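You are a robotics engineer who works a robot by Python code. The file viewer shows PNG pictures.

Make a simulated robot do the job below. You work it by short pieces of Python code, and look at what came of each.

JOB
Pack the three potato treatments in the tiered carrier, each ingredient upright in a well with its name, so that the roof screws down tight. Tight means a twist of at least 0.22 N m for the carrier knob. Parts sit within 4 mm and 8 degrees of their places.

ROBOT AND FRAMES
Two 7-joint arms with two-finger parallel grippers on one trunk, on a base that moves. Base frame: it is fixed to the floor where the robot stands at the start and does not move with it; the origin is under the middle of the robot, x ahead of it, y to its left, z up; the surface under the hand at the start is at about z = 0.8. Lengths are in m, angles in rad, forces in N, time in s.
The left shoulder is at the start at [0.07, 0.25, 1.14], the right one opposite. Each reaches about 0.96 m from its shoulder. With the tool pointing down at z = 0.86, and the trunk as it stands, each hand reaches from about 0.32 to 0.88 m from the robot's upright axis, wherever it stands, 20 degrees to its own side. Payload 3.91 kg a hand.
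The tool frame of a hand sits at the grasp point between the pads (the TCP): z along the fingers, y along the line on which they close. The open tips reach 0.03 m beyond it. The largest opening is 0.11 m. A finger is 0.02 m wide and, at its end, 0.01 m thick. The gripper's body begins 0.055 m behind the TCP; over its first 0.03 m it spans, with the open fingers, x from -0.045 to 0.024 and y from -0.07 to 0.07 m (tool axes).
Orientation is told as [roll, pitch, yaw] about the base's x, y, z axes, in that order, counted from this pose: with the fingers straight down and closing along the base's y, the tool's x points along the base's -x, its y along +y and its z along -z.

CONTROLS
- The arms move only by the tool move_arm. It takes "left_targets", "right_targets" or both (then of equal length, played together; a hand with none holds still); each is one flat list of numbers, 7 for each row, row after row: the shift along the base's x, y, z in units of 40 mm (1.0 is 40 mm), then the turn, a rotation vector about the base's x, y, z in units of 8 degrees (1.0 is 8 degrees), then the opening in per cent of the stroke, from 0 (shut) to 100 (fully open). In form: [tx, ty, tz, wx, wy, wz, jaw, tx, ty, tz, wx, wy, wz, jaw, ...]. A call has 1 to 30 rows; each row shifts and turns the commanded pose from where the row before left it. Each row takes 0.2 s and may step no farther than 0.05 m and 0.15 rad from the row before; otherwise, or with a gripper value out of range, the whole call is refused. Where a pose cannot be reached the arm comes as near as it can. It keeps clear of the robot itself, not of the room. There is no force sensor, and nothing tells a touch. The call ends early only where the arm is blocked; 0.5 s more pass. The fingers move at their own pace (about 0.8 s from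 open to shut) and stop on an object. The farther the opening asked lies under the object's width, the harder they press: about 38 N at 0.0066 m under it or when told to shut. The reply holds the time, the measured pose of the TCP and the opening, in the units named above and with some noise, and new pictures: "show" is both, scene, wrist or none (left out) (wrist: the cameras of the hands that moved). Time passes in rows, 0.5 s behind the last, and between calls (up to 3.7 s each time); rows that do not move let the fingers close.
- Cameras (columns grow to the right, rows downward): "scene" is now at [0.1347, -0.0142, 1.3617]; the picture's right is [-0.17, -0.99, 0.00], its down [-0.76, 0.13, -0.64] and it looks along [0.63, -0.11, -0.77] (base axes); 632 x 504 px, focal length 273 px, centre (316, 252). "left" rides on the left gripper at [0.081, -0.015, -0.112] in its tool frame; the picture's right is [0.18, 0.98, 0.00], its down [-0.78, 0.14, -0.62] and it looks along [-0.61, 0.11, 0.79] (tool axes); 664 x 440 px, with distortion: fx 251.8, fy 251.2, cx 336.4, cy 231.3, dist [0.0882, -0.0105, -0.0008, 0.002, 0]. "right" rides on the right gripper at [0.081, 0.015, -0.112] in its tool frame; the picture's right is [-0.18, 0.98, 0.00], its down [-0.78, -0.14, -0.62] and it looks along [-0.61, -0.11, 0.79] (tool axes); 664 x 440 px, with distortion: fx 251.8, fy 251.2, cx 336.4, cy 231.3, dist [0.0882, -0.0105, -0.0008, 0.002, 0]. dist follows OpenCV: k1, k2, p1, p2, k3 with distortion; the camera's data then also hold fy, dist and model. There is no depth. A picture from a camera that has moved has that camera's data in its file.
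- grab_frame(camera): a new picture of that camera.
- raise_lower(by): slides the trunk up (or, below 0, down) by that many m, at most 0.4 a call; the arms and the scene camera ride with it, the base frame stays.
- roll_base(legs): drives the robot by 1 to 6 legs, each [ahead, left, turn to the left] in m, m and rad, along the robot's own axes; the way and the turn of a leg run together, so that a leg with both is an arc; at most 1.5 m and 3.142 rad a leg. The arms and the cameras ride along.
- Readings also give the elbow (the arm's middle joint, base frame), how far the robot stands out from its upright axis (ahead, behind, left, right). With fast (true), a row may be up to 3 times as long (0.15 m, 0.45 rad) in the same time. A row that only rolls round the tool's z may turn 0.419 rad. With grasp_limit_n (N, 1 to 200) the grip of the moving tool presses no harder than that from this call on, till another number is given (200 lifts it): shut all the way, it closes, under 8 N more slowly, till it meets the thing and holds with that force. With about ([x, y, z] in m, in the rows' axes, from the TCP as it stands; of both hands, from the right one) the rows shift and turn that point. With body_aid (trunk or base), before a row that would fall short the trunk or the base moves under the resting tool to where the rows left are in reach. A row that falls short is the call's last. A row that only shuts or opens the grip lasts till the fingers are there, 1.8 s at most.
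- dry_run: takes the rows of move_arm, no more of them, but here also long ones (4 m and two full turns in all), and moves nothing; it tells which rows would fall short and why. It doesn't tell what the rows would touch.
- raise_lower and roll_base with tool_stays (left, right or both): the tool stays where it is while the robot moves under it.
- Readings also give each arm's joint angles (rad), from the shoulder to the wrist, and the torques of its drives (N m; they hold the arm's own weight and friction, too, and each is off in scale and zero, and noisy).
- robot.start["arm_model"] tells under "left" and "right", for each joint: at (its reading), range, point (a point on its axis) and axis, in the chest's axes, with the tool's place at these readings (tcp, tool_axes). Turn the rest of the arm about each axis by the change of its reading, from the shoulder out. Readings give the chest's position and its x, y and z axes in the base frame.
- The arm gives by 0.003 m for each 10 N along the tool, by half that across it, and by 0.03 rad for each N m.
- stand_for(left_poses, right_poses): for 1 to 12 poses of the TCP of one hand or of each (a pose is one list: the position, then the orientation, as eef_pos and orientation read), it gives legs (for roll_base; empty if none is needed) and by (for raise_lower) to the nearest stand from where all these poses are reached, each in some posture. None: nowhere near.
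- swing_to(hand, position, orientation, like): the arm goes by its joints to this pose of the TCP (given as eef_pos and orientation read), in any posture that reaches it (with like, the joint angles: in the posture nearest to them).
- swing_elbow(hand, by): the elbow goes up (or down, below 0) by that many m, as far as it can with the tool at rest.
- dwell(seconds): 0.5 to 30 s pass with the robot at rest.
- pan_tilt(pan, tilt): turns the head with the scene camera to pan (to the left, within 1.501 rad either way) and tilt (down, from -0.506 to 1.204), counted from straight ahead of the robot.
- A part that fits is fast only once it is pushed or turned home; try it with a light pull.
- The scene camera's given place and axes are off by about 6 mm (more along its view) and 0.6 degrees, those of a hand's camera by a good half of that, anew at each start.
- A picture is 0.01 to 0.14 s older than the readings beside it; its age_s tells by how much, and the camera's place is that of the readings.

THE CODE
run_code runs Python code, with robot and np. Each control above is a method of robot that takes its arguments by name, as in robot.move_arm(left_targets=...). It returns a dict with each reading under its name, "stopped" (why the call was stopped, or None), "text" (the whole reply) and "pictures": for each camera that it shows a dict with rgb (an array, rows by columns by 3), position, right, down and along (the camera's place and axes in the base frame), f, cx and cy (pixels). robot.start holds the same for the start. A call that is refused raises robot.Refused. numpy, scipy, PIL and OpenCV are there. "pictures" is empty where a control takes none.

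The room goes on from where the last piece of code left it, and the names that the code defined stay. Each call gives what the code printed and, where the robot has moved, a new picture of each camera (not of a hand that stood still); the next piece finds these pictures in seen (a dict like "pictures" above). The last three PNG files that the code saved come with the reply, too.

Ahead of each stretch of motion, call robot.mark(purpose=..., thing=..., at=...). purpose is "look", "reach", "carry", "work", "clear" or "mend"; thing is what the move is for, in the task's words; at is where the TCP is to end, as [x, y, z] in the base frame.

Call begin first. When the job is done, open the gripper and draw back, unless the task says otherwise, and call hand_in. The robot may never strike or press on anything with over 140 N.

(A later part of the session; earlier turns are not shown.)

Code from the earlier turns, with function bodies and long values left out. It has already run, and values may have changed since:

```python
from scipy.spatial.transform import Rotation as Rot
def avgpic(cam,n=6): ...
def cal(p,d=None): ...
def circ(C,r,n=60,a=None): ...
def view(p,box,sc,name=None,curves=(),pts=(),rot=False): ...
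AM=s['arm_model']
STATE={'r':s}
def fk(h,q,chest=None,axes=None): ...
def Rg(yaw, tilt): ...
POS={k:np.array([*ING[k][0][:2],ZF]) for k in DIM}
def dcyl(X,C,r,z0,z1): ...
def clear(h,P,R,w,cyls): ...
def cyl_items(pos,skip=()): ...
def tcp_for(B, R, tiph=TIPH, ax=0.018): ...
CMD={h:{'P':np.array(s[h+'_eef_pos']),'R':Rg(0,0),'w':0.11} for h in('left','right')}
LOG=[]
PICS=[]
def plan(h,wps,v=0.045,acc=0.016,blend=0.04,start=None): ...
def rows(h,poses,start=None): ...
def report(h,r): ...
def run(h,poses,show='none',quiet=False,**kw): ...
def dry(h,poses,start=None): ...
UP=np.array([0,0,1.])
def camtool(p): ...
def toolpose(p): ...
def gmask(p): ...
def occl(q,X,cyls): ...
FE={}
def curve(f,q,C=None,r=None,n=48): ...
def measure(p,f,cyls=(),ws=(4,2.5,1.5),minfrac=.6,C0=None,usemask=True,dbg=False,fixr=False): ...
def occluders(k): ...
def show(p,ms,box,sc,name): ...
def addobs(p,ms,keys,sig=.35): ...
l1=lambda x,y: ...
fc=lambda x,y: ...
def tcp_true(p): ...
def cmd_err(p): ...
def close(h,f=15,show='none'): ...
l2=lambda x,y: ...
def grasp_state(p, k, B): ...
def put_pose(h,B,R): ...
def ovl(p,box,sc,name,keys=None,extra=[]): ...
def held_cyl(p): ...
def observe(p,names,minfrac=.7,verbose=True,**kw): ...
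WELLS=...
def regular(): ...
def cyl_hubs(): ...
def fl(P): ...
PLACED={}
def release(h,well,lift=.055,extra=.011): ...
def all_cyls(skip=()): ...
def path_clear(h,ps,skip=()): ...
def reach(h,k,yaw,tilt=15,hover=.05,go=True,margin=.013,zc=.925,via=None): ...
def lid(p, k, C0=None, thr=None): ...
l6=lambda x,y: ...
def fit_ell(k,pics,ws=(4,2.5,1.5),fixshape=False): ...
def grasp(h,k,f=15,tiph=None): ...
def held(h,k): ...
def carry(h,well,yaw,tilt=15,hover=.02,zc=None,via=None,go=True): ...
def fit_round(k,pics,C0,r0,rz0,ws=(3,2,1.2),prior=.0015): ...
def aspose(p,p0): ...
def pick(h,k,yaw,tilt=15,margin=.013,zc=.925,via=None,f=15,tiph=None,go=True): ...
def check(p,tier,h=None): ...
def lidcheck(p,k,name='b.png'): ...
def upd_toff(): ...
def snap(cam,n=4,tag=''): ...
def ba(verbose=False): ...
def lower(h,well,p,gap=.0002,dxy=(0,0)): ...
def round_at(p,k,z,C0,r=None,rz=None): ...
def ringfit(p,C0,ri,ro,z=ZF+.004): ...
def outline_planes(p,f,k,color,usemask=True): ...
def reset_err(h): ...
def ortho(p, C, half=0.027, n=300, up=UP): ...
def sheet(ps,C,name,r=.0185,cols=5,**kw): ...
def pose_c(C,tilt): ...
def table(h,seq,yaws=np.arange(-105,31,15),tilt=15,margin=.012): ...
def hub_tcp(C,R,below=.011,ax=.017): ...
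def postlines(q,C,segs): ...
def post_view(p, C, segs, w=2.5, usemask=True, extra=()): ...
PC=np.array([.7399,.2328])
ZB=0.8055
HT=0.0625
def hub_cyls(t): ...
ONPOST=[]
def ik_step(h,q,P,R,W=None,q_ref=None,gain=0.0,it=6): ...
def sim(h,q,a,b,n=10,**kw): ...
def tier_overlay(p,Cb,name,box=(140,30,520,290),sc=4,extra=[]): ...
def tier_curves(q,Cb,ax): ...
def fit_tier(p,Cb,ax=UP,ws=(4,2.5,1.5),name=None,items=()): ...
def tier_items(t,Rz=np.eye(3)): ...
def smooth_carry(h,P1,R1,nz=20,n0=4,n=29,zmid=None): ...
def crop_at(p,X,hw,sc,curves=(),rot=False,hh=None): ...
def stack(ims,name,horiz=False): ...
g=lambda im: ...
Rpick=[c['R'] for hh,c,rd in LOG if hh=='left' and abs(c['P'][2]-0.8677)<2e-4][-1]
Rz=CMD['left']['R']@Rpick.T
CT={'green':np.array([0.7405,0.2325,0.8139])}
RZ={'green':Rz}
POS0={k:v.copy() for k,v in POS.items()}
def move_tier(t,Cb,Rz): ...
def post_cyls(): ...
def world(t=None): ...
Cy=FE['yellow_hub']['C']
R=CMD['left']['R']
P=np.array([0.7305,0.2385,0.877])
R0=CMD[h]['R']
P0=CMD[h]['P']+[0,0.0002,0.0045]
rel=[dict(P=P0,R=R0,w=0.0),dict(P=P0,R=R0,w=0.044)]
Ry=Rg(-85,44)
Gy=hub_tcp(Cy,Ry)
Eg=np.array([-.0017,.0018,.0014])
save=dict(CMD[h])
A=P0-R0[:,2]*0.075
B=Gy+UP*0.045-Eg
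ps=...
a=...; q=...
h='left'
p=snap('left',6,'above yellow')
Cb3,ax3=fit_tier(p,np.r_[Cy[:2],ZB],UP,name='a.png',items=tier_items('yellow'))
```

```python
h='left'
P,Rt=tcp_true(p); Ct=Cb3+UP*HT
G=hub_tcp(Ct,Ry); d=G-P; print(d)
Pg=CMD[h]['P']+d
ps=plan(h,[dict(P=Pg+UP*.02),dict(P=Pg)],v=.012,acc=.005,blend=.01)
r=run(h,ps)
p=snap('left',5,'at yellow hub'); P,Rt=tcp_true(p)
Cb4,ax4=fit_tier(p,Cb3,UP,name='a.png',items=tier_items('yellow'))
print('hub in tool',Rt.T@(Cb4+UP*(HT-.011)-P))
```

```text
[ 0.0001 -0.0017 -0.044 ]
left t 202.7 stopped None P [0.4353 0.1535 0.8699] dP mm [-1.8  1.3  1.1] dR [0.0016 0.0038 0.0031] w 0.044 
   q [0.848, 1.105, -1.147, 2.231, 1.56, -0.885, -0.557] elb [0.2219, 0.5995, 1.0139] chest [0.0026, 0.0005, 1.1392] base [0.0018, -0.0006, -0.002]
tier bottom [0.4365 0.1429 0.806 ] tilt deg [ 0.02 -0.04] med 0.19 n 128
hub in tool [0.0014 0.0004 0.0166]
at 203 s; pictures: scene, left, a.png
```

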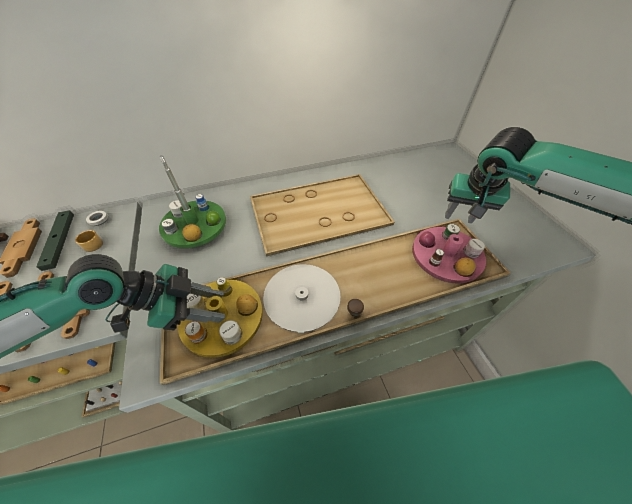

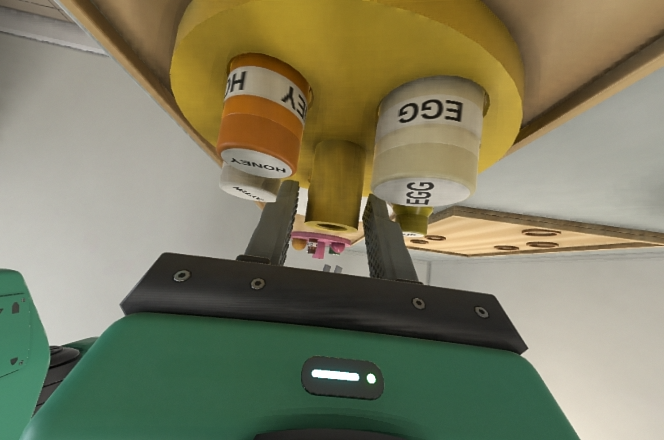

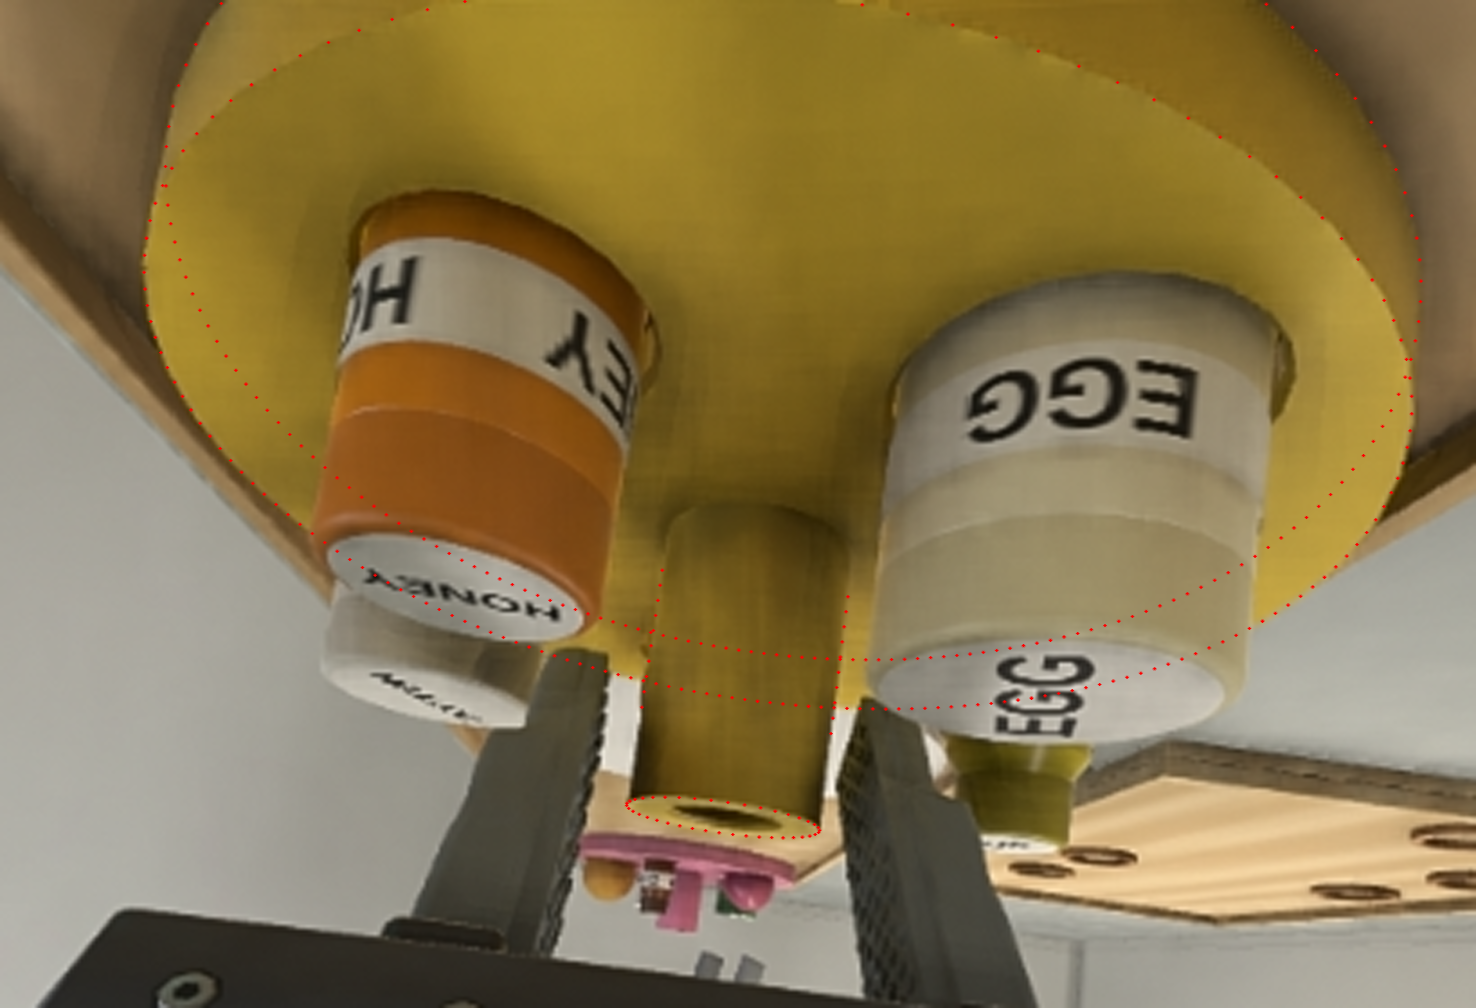

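```python
h='left'
r=run(h,[dict(CMD[h],w=0.0)],grasp_limit_n=38)
p=snap('left',5,'yellow gripped'); P,Rt=tcp_true(p)
Cb4,ax4=fit_tier(p,Cb4,UP,items=tier_items('yellow'))
TH={'b':Rt.T@(Cb4-P),'ax':Rt.T@ax4,'up':Rt.T@UP}; print(TH); RPICK={'yellow':CMD[h]['R'].copy()}
PC=np.array([0.7405,0.2330])
q0=np.array(r['left_joint angles'])
for yaw in (-85,-70,-55,-40):
    R1=Rg(yaw,44); P1=np.r_[PC,1.044]-R1@TH['b']-np.array([-.0012,.002,.001])
    ps=smooth_carry(h,P1,R1); q=q0.copy(); a=CMD[h]
    for p_ in ps: q=sim(h,q,a,p_,n=1); a=p_
    q1=q.copy(); q=sim(h,q,a,dict(a,P=a['P']-UP*.168),n=8)
    print(yaw,q1.round(2),q.round(2),fk(h,q)[2][3].round(3)); dry(h,ps)
print(np.array(AM['left']['range']).T)
```

```text
left t 203.7 stopped None P [0.4353 0.1536 0.8702] dP mm [-1.8  1.4  1.4] dR [0.0006 0.0037 0.0031] w 0.032 
   q [0.848, 1.105, -1.147, 2.231, 1.562, -0.887, -0.557] elb [0.2219, 0.5995, 1.0139] chest [0.0025, 0.0005, 1.1392] base [0.0018, -0.0006, -0.002]
tier bottom [0.4358 0.143  0.806 ] tilt deg [-0.02 -0.06] med 0.22 n 123
{'b': array([ 0.0374, -0.0001,  0.0538]), 'ax': array([-0.6944, -0.0032, -0.7196]), 'up': array([-0.6937, -0.0028, -0.7202])}
-85 [ 1.45  0.63 -0.99  1.08  1.91 -1.57 -0.99] [ 1.2   0.66 -1.03  1.11  1.87 -1.38 -1.15] [0.378 0.481 1.032]
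29 every row is in reach
-70 [ 1.41  0.72 -0.99  1.27  1.81 -1.39 -0.7 ] [ 1.16  0.74 -1.03  1.3   1.76 -1.18 -0.84] [0.354 0.507 1.027]
29 every row is in reach
-55 [ 1.4   0.77 -1.01  1.43  1.65 -1.26 -0.37] [ 1.15  0.8  -1.07  1.45  1.58 -1.02 -0.48] [0.338 0.525 1.028]
29 every row is in reach
-40 [ 1.41  0.8  -1.04  1.55  1.44 -1.21 -0.01] [ 1.15  0.83 -1.12  1.57  1.32 -0.94 -0.04] [0.331 0.533 1.033]
29 every row is in reach
[[-1.1519 -0.4014 -2.5656  0.0349 -2.8623 -2.0071 -3.002 ]
 [ 2.9671  2.5656  2.5656  2.5133  2.8623  2.0071  3.002 ]]
at 204 s; pictures: scene, left
```

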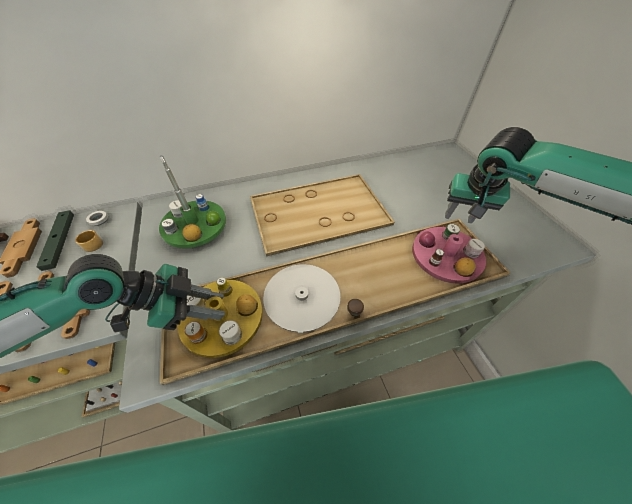

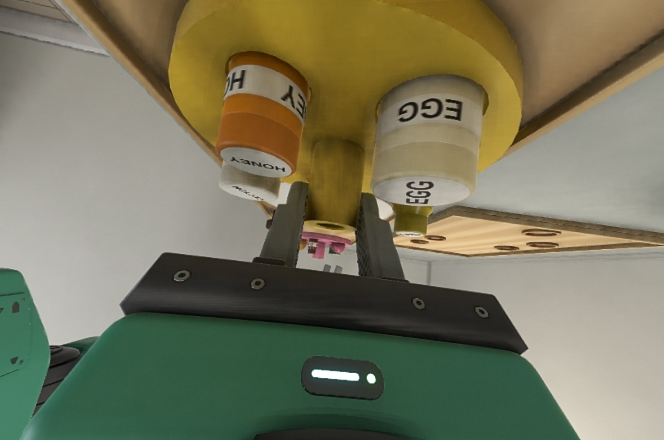

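```python
h='left'
R1=Rg(-65,44); P1=np.r_[PC,1.044]-R1@TH['b']-np.array([-.0012,.002,.001])
robot.mark(purpose='carry',thing='yellow tier',at=fl(P1-UP*.168))
ps=smooth_carry(h,P1,R1); r=run(h,ps)
p=snap('left',5,'yellow over post'); P,Rt=tcp_true(p); print(P+Rt@TH['b'],Rt@TH['ax'],cmd_err(p))
Rz=R1@RPICK['yellow'].T
Cb,ax=fit_tier(p,P+Rt@TH['b'],Rt@TH['ax'],name='a.png',items=tier_items('yellow',Rz))
print('in hand',Rt.T@(Cb-P),Rt.T@ax)
ps_=avgpic('scene',8); q=cal(ps_)
view(ps_,(90,90,240,260),7,'b.png',[circ(Cb+UP*.0138,.09,100)]+postlines(q,PC,[(0.95,0.997,.0058),(0.997,1.03,.004)]))
```

```text
left t 209.8 stopped None P [0.7364 0.242  1.1083] dP mm [-1.   1.4  0.6] dR [ 0.0023  0.0067 -0.0034] w 0.032 
   q [1.391, 0.75, -0.972, 1.356, 1.749, -1.358, -0.576] elb [0.3706, 0.5105, 1.0992] chest [0.0052, -0.0005, 1.1439] base [0.0018, -0.0006, -0.002]
[0.7398 0.2325 1.0441] [ 0.0032 -0.0036  1.    ] (array([-0.0015,  0.0013,  0.0011]), array([ 0.0026,  0.0062, -0.0025]))
tier bottom [0.7398 0.2324 1.044 ] tilt deg [ 0.2  -0.16] med 0.14 n 125
in hand [ 0.0374 -0.0002  0.0539] [-0.694  -0.0025 -0.72  ]
at 210 s; pictures: scene, left, a.png, b.png
```

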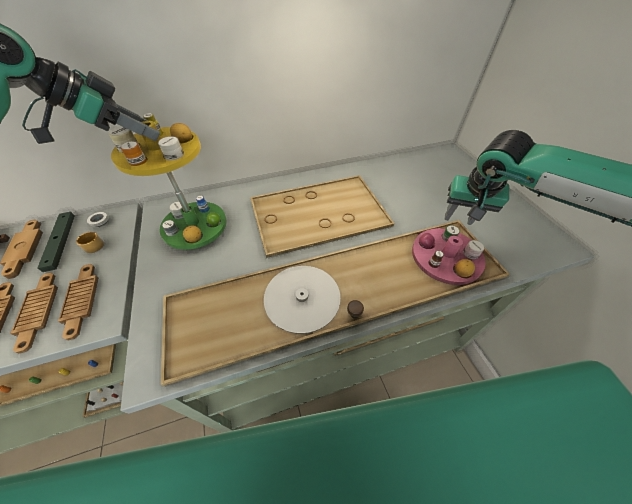

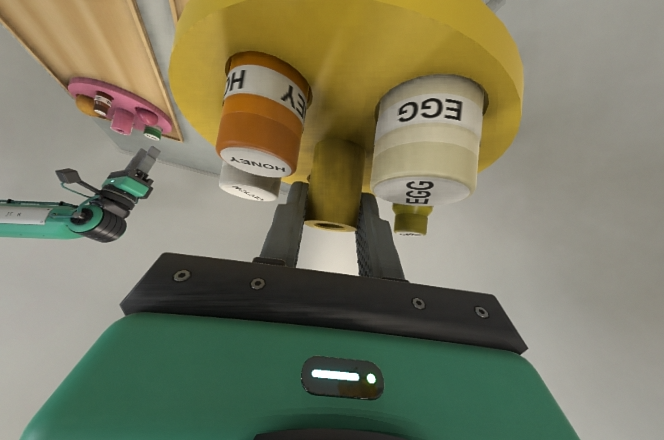

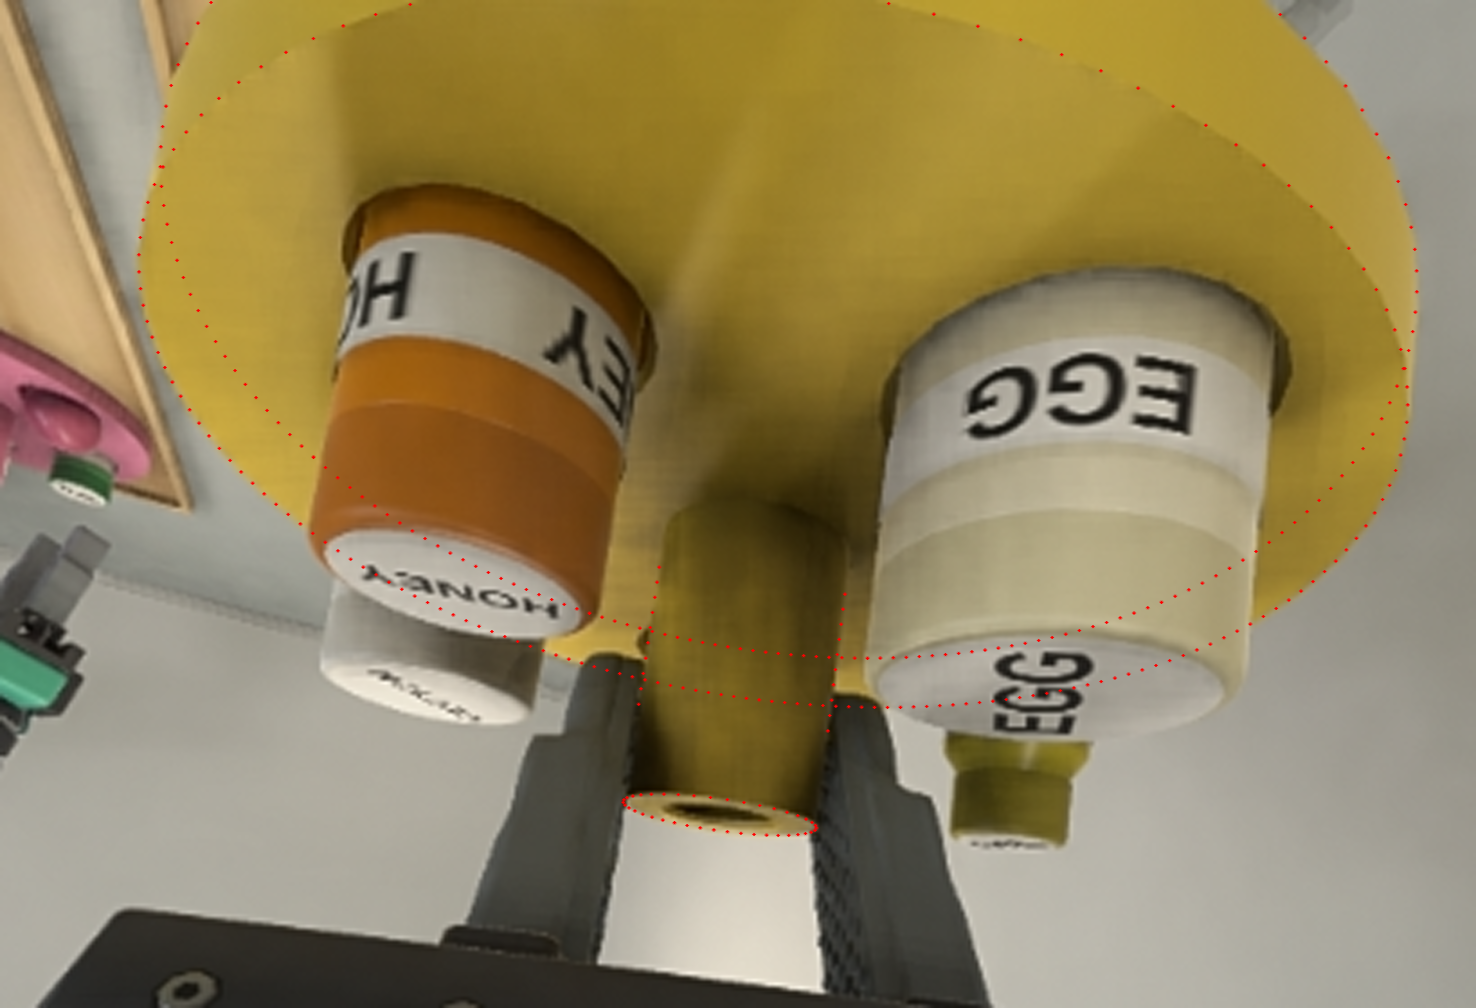

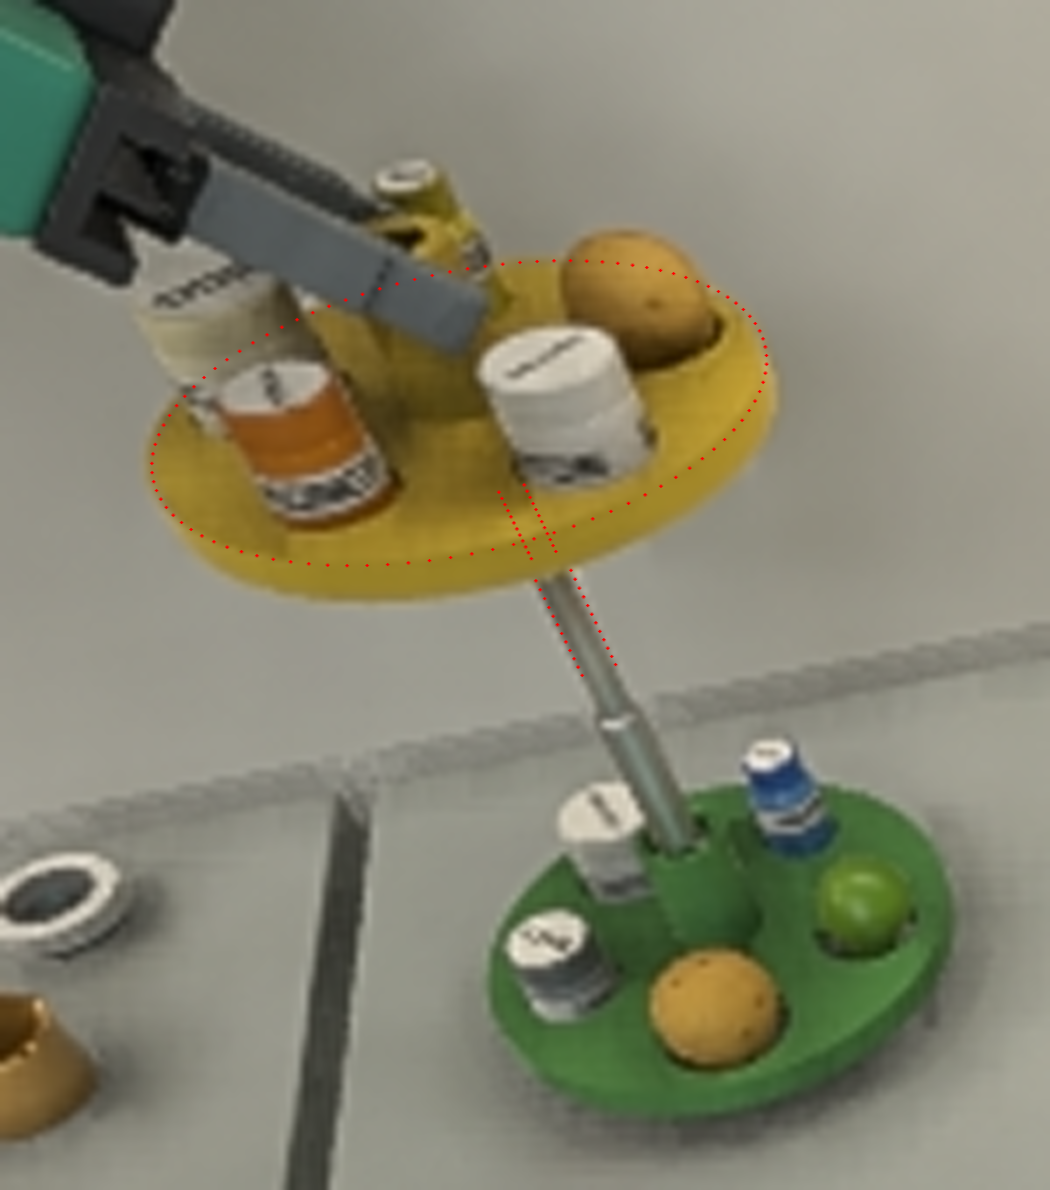

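```python
h='left'
P0=CMD[h]['P'].copy()
P1=P0+np.array([0.0006,0.0003,-0.008]); P2=P1.copy(); P2[2]=P0[2]-(1.044-0.945)
ps=plan(h,[dict(P=P1,v=.012),dict(P=P2,v=.012)],v=.012,acc=.004,blend=.004)
print(len(ps)); r=run(h,ps); print(r['left_joint torques'])
p=snap('left',5,'yellow on post mid'); print(len(PICS)-1)
P,Rt=tcp_true(p); Cb=P+Rt@TH['b']; print(Cb,Rt@TH['ax'])
Cb2,ax2=fit_tier(p,Cb,Rt@TH['ax'],items=tier_items('yellow',Rz))
n,dist,o=post_view(p,PC,[(1.005,1.033,.004)],usemask=False); print(n,o,'hub top offset',((Cb2+ax2*HT)[:2]-PC)@n)
view(p,(270,170,400,290),9,'b.png',postlines(cal(p),PC,[(0.997,1.03,.004)])+[circ(Cb2+ax2*HT,.0091,40),circ(np.r_[PC,1.03],.004,20)])
```

```text
11
left t 212.3 stopped None P [0.7346 0.2426 1.0088] dP mm [-3.4  1.7  0.1] dR [ 0.0005  0.0058 -0.0034] w 0.032 
   q [1.251, 0.784, -1.023, 1.393, 1.735, -1.21, -0.651] elb [0.3532, 0.5187, 1.0568] chest [0.004, -0.0006, 1.1399] base [0.0018, -0.0006, -0.002]
[30.97, 2.82, 13.09, 6.35, 0.99, 0.68, -0.34]
89
[0.7394 0.233  0.9447] [ 0.0025 -0.0025  1.    ]
tier bottom [0.7395 0.2328 0.9446] tilt deg [ 0.17 -0.09] med 0.15 n 124
[0.866 0.5  ] [(1.019, np.float64(-0.00047250460601265466), np.float64(0.0036411461232427377))] hub top offset -0.0008773074459023624
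at 212 s; pictures: scene, left, b.png
```

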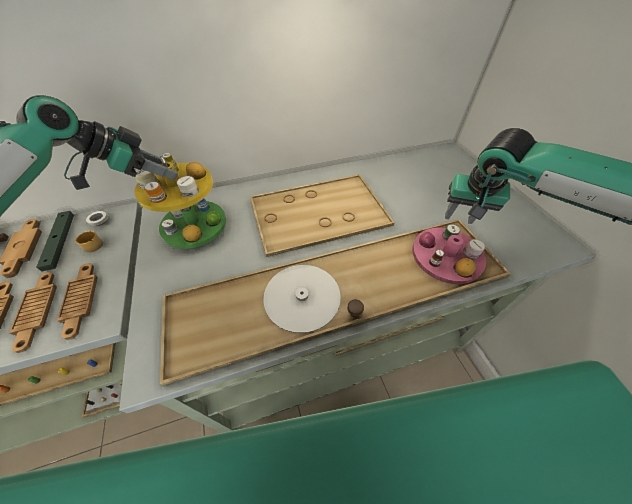

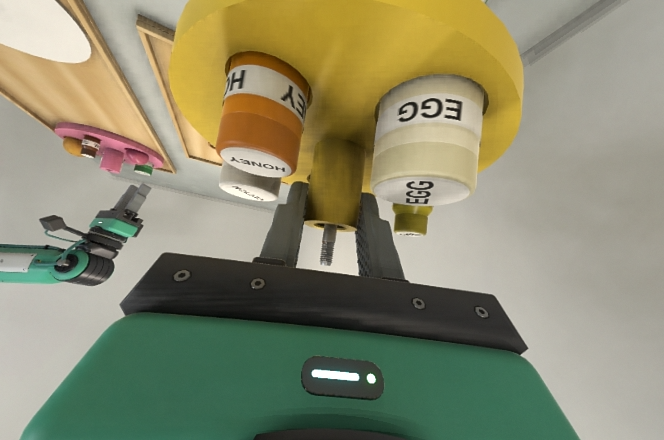

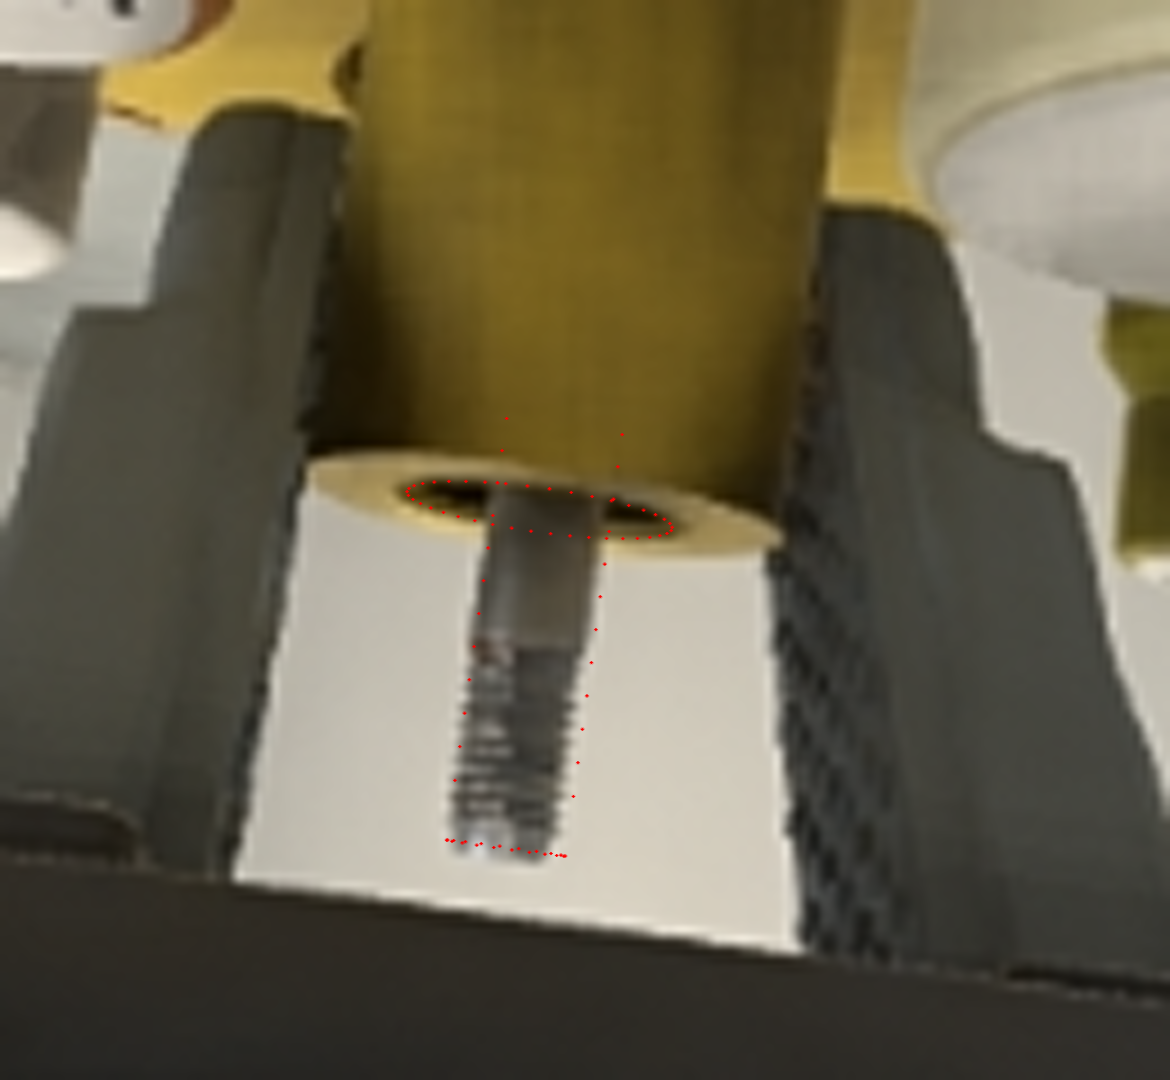

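```python
h='left'; iStud=len(PICS)-1
P0=CMD[h]['P'].copy()
P1=P0+[.0005,.0001,-(0.9446-0.925)]
ps=plan(h,[dict(P=P1)],v=.0035,acc=.003); r=run(h,ps); print(r['left_joint torques'])
p=snap('left',4,'yellow over step'); P,Rt=tcp_true(p); Cb=P+Rt@TH['b']; print(Cb)
Cb2,ax2=fit_tier(p,Cb,Rt@TH['ax'],items=tier_items('yellow',Rz)); n,dist,o=post_view(p,PC,[(0.996,1.02,.004)],usemask=False); print(n,o,'hub top offset',((Cb2+ax2*HT)[:2]-PC)@n)
if abs(Cb2[2]-0.925)<0.002 and np.degrees(np.arccos(ax2[2]))<1.0:
    zt=CT['green'][2]+HT
    P2=P1+[0,0,-(Cb2[2]-(zt+0.004))]; P3=P2+[0,0,-0.0052]
    ps=plan(h,[dict(P=P2,v=.01),dict(P=P3,v=.002)],v=.01,acc=.003,blend=0); r=run(h,ps); print(r['left_joint torques'])
    p=snap('left',4,'yellow on green'); P,Rt=tcp_true(p); Cb=P+Rt@TH['b']; print(Cb,cmd_err(p))
    Cb2,ax2=fit_tier(p,Cb,Rt@TH['ax'],name='a.png',items=tier_items('yellow',Rz)); print(post_view(p,PC,[(0.94,0.97,.0058)],usemask=False))
```

```text
left t 213.9 stopped None P [0.7367 0.2436 0.9885] dP mm [-1.8  2.6 -0.6] dR [ 0.0005  0.0058 -0.0034] w 0.032 
   q [1.22, 0.784, -1.023, 1.389, 1.726, -1.185, -0.67] elb [0.3507, 0.5211, 1.0492] chest [0.004, -0.0006, 1.1399] base [0.0018, -0.0006, -0.002]
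[30.41, 3.71, 13.0, 6.81, 0.89, 0.72, -0.29]
[0.7407 0.2335 0.9243]
tier bottom [0.7407 0.2334 0.9243] tilt deg [ 0.16 -0.08] med 0.13 n 124
[0.8698 0.4933] [(1.008, np.float64(0.00037474357829697007), np.float64(0.003927123044822007))] hub top offset 0.0004661613569841703
left t 216.2 stopped None P [0.7376 0.2438 0.9405] dP mm [-0.9  2.8  0.5] dR [ 0.0011  0.0045 -0.002 ] w 0.032 
   q [1.143, 0.775, -1.023, 1.375, 1.705, -1.129, -0.719] elb [0.346, 0.516, 1.0245] chest [0.004, -0.0006, 1.1399] base [0.0018, -0.0006, -0.002]
[30.29, 3.72, 12.79, 6.83, 0.93, 0.72, -0.34]
[0.7408 0.2337 0.8761] (array([-0.0017,  0.0023,  0.0007]), array([ 0.0014,  0.0044, -0.002 ]))
tier bottom [0.7407 0.2336 0.876 ] tilt deg [ 0.16 -0.13] med 0.14 n 124
(array([0.87 , 0.493]), np.float64(0.15261601847043732), [(0.955, np.float64(0.00033998892923831677), np.float64(0.005914995544358824))])
at 216 s; pictures: scene, left, a.png
```

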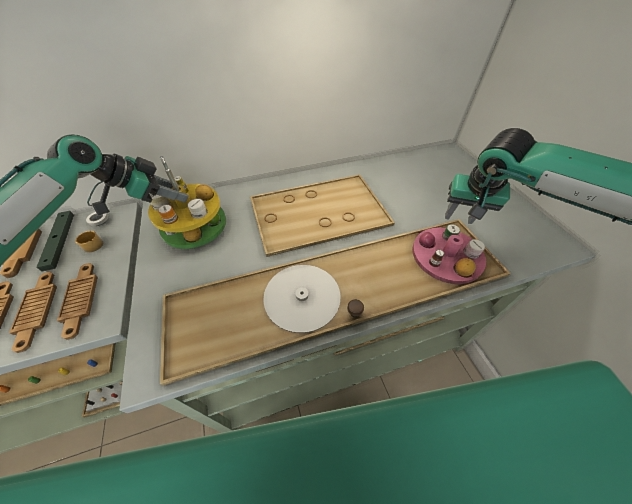

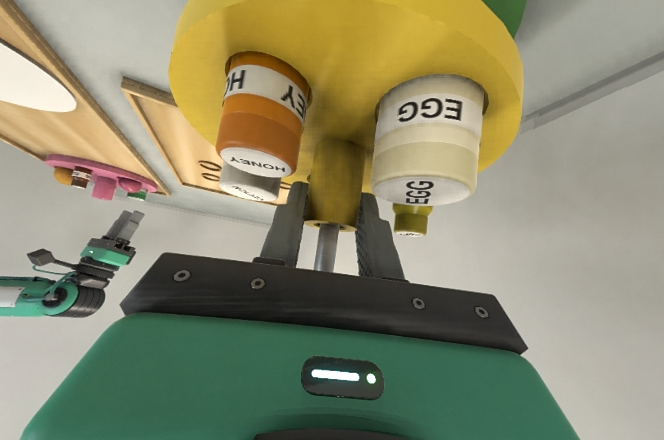

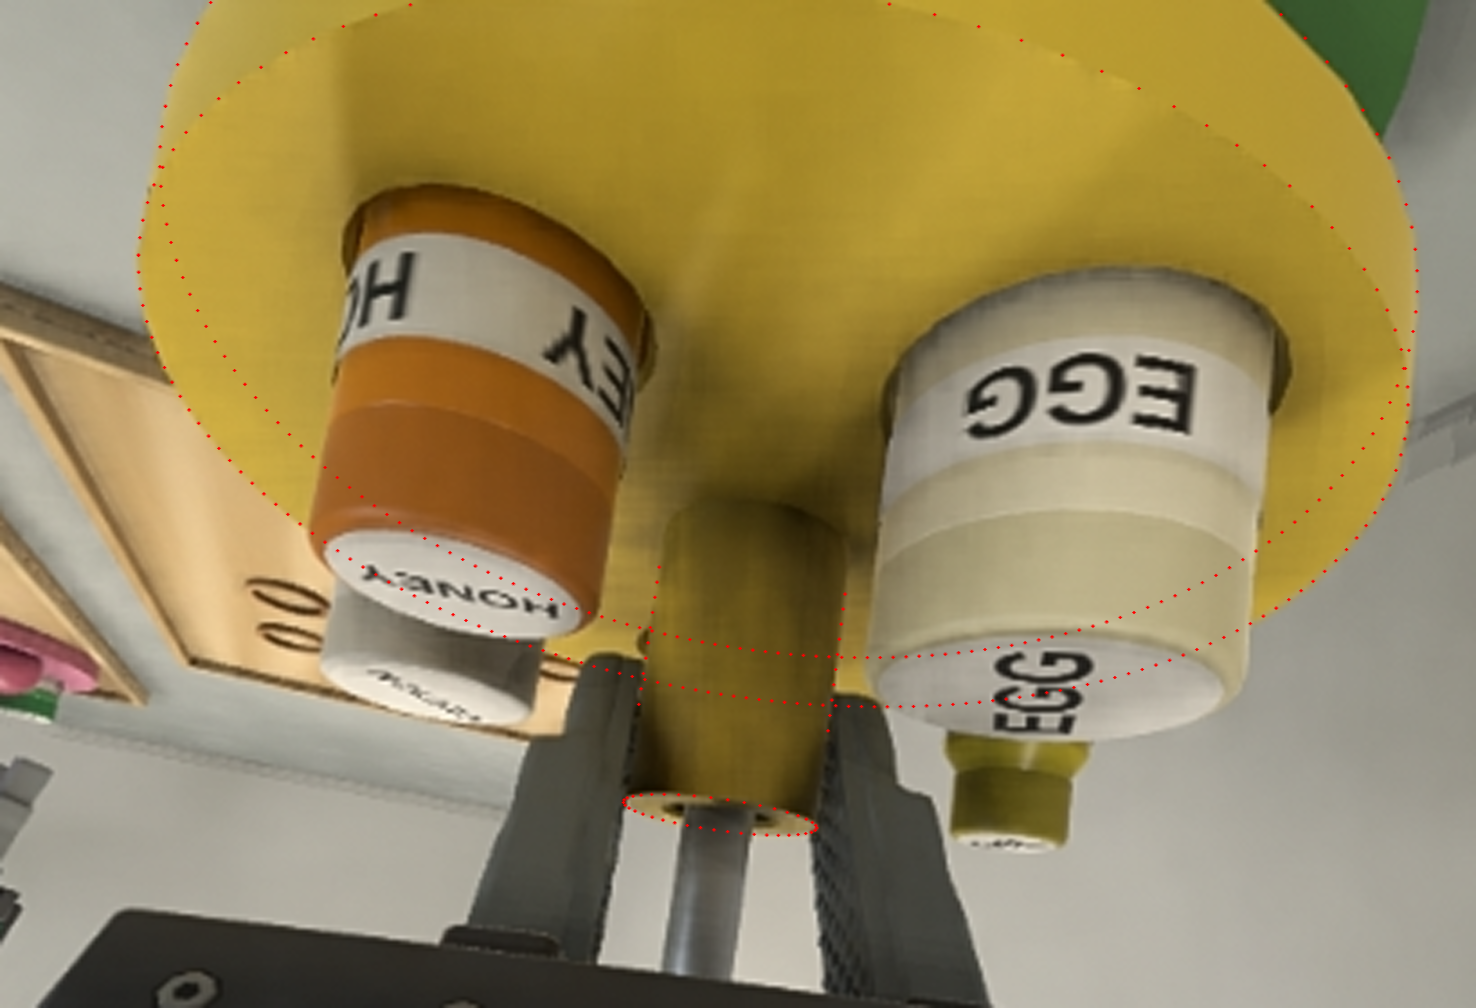

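```python
h='left'
r=run(h,[dict(CMD[h],P=CMD[h]['P']+[0,0,-.0008]),dict(CMD[h],P=CMD[h]['P']+[0,0,-.0016])]); print(r['left_joint torques'])
p=snap('left',4,'yellow seated'); P,Rt=tcp_true(p); Cb=P+Rt@TH['b']; print(Cb,cmd_err(p))
Cb2,ax2=fit_tier(p,Cb,Rt@TH['ax'],items=tier_items('yellow',Rz))
```

```text
left t 217.0 stopped None P [0.7373 0.244  0.9404] dP mm [-1.2  3.   2. ] dR [-0.001   0.0043 -0.0037] w 0.032 
   q [1.141, 0.775, -1.021, 1.374, 1.709, -1.129, -0.723] elb [0.346, 0.516, 1.0245] chest [0.0036, -0.0008, 1.1399] base [0.0018, -0.0006, -0.002]
[29.38, 3.89, 11.59, 6.25, 0.45, 0.38, -0.24]
[0.7409 0.2338 0.8757] (array([-0.0016,  0.0024,  0.0019]), array([-0.0004,  0.0037, -0.0042]))
tier bottom [0.7408 0.2336 0.8756] tilt deg [ 0.12 -0.03] med 0.13 n 124
at 217 s; pictures: scene
```

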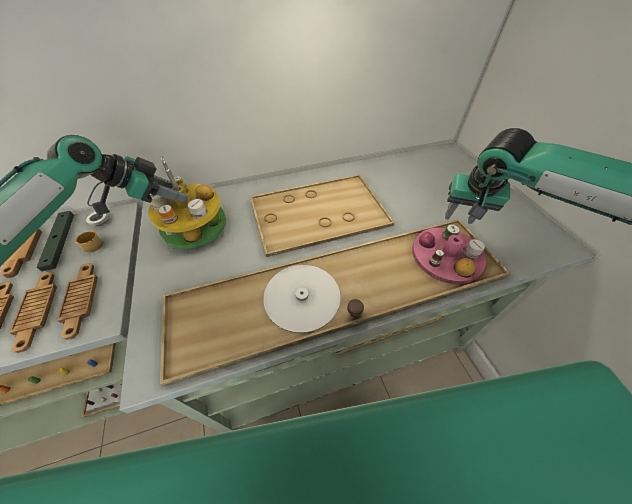

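```python
CT['yellow']=np.array([0.7407,0.2334,0.8757]); RZ['yellow']=Rz; move_tier('yellow',CT['yellow'],Rz)
Cp=FE['pink_hub']['C']
for tilt in (25,30,35,40,45):
    print(tilt,[(y,round(float(min(clear('right',hub_tcp(Cp,Rg(y,tilt))+UP*dz,Rg(y,tilt),.044,world('pink'))[0] for dz in (0,.01,.02,.03,.045))*1000),1)) for y in range(-30,60,10)])
h='right'; q0=np.array(STATE['r']['right_joint angles'])
lo,hi=np.array(AM[h]['range']).T; print(lo,hi)
for tilt in (30,38,45):
  for y0 in (20,):
    R0=Rg(y0,tilt); G=hub_tcp(Cp,R0); b=R0.T@(Cp-UP*HT-G)
    q=sim(h,q0,CMD[h],dict(P=G+UP*.045,R=R0)); q=sim(h,q,dict(P=G+UP*.045,R=R0),dict(P=G,R=R0)); print(tilt,y0,'grip',q.round(2))
    for y1 in (20,35,50,65):
        R1=Rg(y1,tilt); P1=np.r_[PC,1.044]-R1@b
        qq=sim(h,q,dict(P=G,R=R0),dict(P=(G+P1)/2+UP*.1,R=Rg((y0+y1)/2,tilt))); qq=sim(h,qq,dict(P=(G+P1)/2+UP*.1,R=Rg((y0+y1)/2,tilt)),dict(P=P1,R=R1))
        q2=sim(h,qq,dict(P=P1,R=R1),dict(P=P1-UP*.106,R=R1))
        print('   ',y1,qq.round(2),q2.round(2),fk(h,q2)[2][3].round(3),np.linalg.norm(fk(h,q2)[0]-P1+UP*.106).round(4))
```

```text
25 [(-30, 5.4), (-20, 7.0), (-10, 8.0), (0, 7.4), (10, 7.9), (20, 10.3), (30, 7.4), (40, 6.6), (50, 8.2)]
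30 [(-30, 5.8), (-20, 7.1), (-10, 8.0), (0, 7.4), (10, 8.1), (20, 10.2), (30, 7.3), (40, 6.8), (50, 8.2)]
35 [(-30, 6.1), (-20, 7.1), (-10, 8.0), (0, 6.9), (10, 8.1), (20, 10.3), (30, 7.6), (40, 7.3), (50, 8.3)]
40 [(-30, 6.4), (-20, 7.2), (-10, 7.5), (0, 6.2), (10, 8.0), (20, 10.2), (30, 8.2), (40, 7.5), (50, 8.3)]
45 [(-30, 6.5), (-20, 7.1), (-10, 5.9), (0, 5.6), (10, 8.0), (20, 9.3), (30, 8.9), (40, 7.9), (50, 8.4)]
[-1.1519 -0.4014 -2.5656  0.0349 -2.8623 -2.0071 -3.002 ] [2.9671 2.5656 2.5656 2.5133 2.8623 2.0071 3.002 ]
30 20 grip [ 1.36  1.52 -1.65  2.08 -1.88  0.82 -2.84]
    20 [ 1.76 -0.33 -1.46  0.67 -1.82  1.33 -2.46] [ 1.61 -0.29 -1.55  0.77 -1.9   1.21 -2.37] [ 0.446 -0.116  1.156] 0.0
    35 [ 1.74 -0.28 -1.44  0.71 -1.73  1.27 -2.74] [ 1.6  -0.24 -1.53  0.8  -1.81  1.14 -2.66] [ 0.453 -0.136  1.152] 0.0
    50 [ 1.73 -0.26 -1.41  0.68 -1.61  1.24 -3.  ] [ 1.59 -0.22 -1.5   0.78 -1.67  1.11 -3.  ] [ 0.455 -0.145  1.148] 0.0
    65 [ 1.71 -0.28 -1.35  0.56 -1.5   1.28 -3.  ] [ 1.55 -0.23 -1.41  0.68 -1.59  1.15 -3.  ] [ 0.454 -0.139  1.137] 0.0
38 20 grip [ 1.33  1.57 -1.68  2.11 -1.98  0.63 -2.79]
    20 [ 1.73 -0.25 -1.47  0.87 -1.97  1.25 -2.32] [ 1.59 -0.22 -1.57  0.93 -2.07  1.14 -2.22] [ 0.455 -0.142  1.148] 0.0
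    35 [ 1.71 -0.19 -1.45  0.91 -1.84  1.15 -2.6 ] [ 1.58 -0.16 -1.54  0.97 -1.95  1.03 -2.52] [ 0.461 -0.166  1.143] 0.0
    50 [ 1.69 -0.16 -1.42  0.88 -1.68  1.1  -2.95] [ 1.56 -0.13 -1.5   0.94 -1.77  0.97 -2.9 ] [ 0.463 -0.179  1.136] 0.0
    65 [ 1.67 -0.17 -1.36  0.77 -1.51  1.13 -3.  ] [ 1.52 -0.14 -1.42  0.84 -1.59  1.   -3.  ] [ 0.462 -0.176  1.125] 0.0
45 20 grip [ 1.3   1.61 -1.71  2.12 -2.11  0.46 -2.7 ]
    20 [ 1.71 -0.2  -1.48  1.   -2.11  1.19 -2.2 ] [ 1.57 -0.18 -1.58  1.04 -2.23  1.09 -2.1 ] [ 0.459 -0.159  1.139] 0.0
    35 [ 1.69 -0.12 -1.46  1.04 -1.96  1.05 -2.49] [ 1.56 -0.11 -1.56  1.08 -2.09  0.94 -2.4 ] [ 0.465 -0.187  1.134] 0.0
    50 [ 1.67 -0.09 -1.43  1.01 -1.75  0.97 -2.87] [ 1.54 -0.07 -1.52  1.05 -1.86  0.84 -2.81] [ 0.467 -0.203  1.127] 0.0
    65 [ 1.64 -0.09 -1.37  0.9  -1.52  0.99 -3.  ] [ 1.5  -0.07 -1.44  0.95 -1.59  0.86 -3.  ] [ 0.466 -0.202  1.115] 0.0
at 217 s; pictures: none, as the robot has not moved
```

```python
h='left'
R0=CMD[h]['R']; P0=CMD[h]['P']+[0,0,0.001]
back=-np.array([R0[0,2],R0[1,2],0]); back/=np.linalg.norm(back)
A=P0-R0[:,2]*0.10; B=P0+back*0.15; B[2]=1.043
robot.mark(purpose='clear',thing='yellow tier',at=fl(B))
r=run(h,[dict(P=P0,R=R0,w=0.044)])
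p=snap('left',4,'yellow released'); Cb2,ax2=fit_tier(p,CT['yellow'],UP,items=tier_items('yellow',Rz))
ps=plan(h,[dict(P=A,v=.025),dict(P=B,v=.035)],v=.035,acc=.008,blend=.04)
print([(round(float(clear(h,p_['P']+Eg,p_['R'],p_['w'],world())[0]),4)) for p_ in ps])
assert min(clear(h,p_['P']+Eg,p_['R'],p_['w'],world())[0] for p_ in ps)>.004
r=run(h,ps)
p=snap('left',8,'left waits'); iW=len(PICS)-1
print(post_view(p,PC,[(0.94,0.995,.0058),(0.996,1.02,.004),(1.012,1.034,.0036)],usemask=False))
view(p,(230,100,430,270),6,'a.png',postlines(cal(p),PC,[(0.94,.997,.0058),(0.997,1.03,.004)])+[circ(CT['yellow']+UP*HT,.0165,40),circ(CT['yellow']+UP*.0138,.09,100),circ(CT['green']+UP*.0138,.09,100)])
```

```text
left t 217.8 stopped None P [0.7374 0.2437 0.9405] dP mm [-1.1  2.7  1.1] dR [0.0008 0.0052 0.0053] w 0.0437 
   q [1.141, 0.777, -1.023, 1.377, 1.702, -1.124, -0.71] elb [0.346, 0.516, 1.0245] chest [0.0036, -0.0008, 1.1399] base [0.0018, -0.0006, -0.002]
tier bottom [0.7408 0.2331 0.8757] tilt deg [ 0.02 -0.02] med 0.22 n 140
[0.0099, 0.013, 0.0162, 0.0292, 0.0453, 0.0645, 0.0842, 0.1011, 0.1126, 0.1177]
left t 220.3 stopped None P [0.6722 0.3797 1.0437] dP mm [-2.9  2.8  0.7] dR [-0.0019  0.0039  0.0053] w 0.0437 
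   q [1.21, 1.059, -0.922, 1.47, 1.899, -1.326, -0.791] elb [0.2696, 0.591, 1.0761] chest [0.0035, -0.0005, 1.1393] base [0.0018, -0.0006, -0.002]
(array([0.8866, 0.4625]), np.float64(0.3025480982556921), [(0.9675, np.float64(0.0004248745752309631), np.float64(0.005917384235536783)), (1.008, np.float64(0.00045617962733708324), np.float64(0.004000771477954641)), (1.0230000000000001, np.float64(0.0004152877780846452), np.float64(0.0035625234837942488))])
at 220 s; pictures: scene, left, a.png
```

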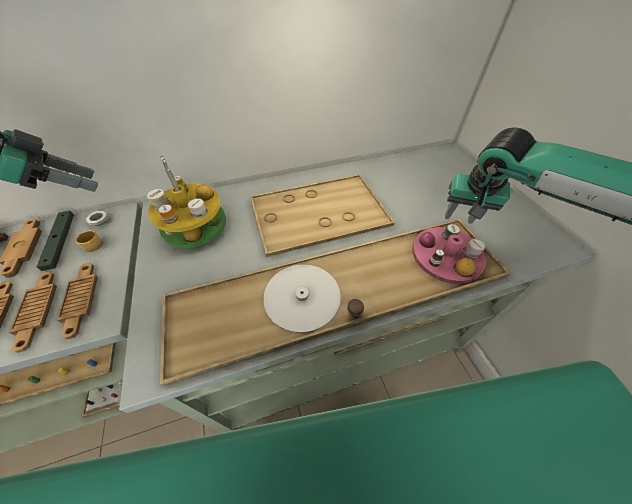

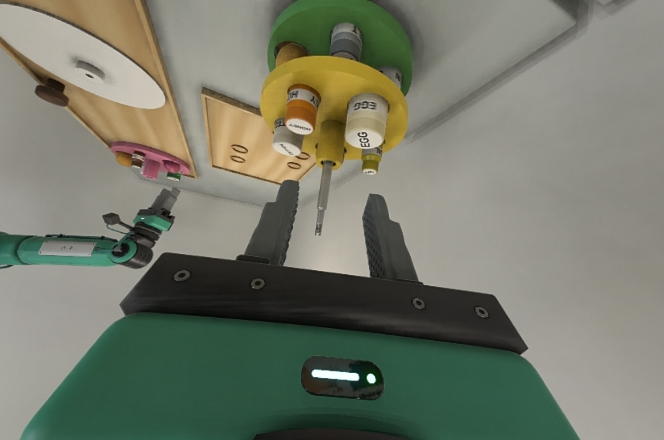

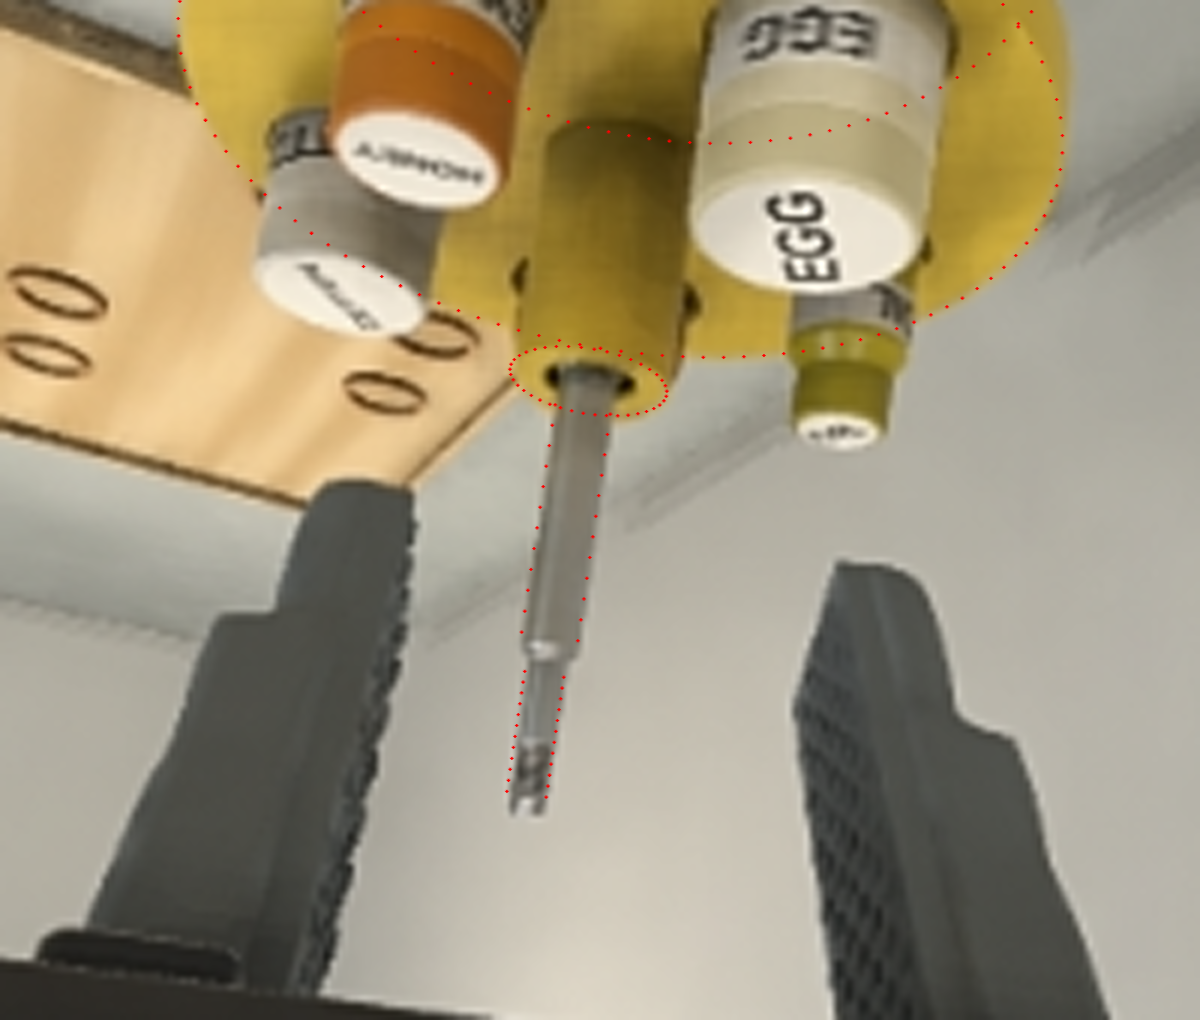

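```python
h='right'; PC=np.array([0.7408,0.2333])
Rp=Rg(20,40); Gp=hub_tcp(Cp,Rp); Er=np.array([-.0012,-.0006,.0006])
robot.mark(purpose='reach',thing='pink tier',at=fl(Gp))
B=Gp+UP*.04-Er; M=(CMD[h]['P']+B)/2+UP*.008
ps=plan(h,[dict(P=M,R=Rg(-3,28),w=.044),dict(P=B,R=Rp,w=.044)],v=.04,acc=.01,blend=.02)
cl=[round(float(clear(h,p_['P']+Er,p_['R'],p_['w'],world())[0]),4) for p_ in ps]; print(cl); assert min(cl)>.008
d=dry(h,ps); assert 'every row' in d['text']
r=run(h,ps)
p=snap('right',6,'above pink'); print(len(PICS)-1,cmd_err(p))
Cb3,ax3=fit_tier(p,np.r_[Cp[:2],ZB],UP,name='a.png',items=tier_items('pink'))
```

```text
[0.0329, 0.0336, 0.0348, 0.0299, 0.025, 0.0211, 0.0187, 0.0173, 0.0158, 0.0149, 0.0147, 0.0147]
12 every row is in reach
right t 223.0 stopped None P [ 0.5055 -0.4401  0.9094] dP mm [-1.  -0.9 -0. ] dR [ 0.0047  0.005  -0.0019] w 0.045 
   q [1.342, 1.625, -1.595, 2.15, -1.892, 0.674, -2.841] elb [0.0682, -0.6499, 1.1367] chest [0.0038, 0.0002, 1.139] base [0.0018, -0.0006, -0.002]
95 (array([-0.0014, -0.001 ,  0.0005]), array([ 0.0044,  0.0045, -0.001 ]))
tier bottom [ 0.5154 -0.4357  0.8057] tilt deg [-0.    0.01] med 0.13 n 94
at 223 s; pictures: scene, right, a.png
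```

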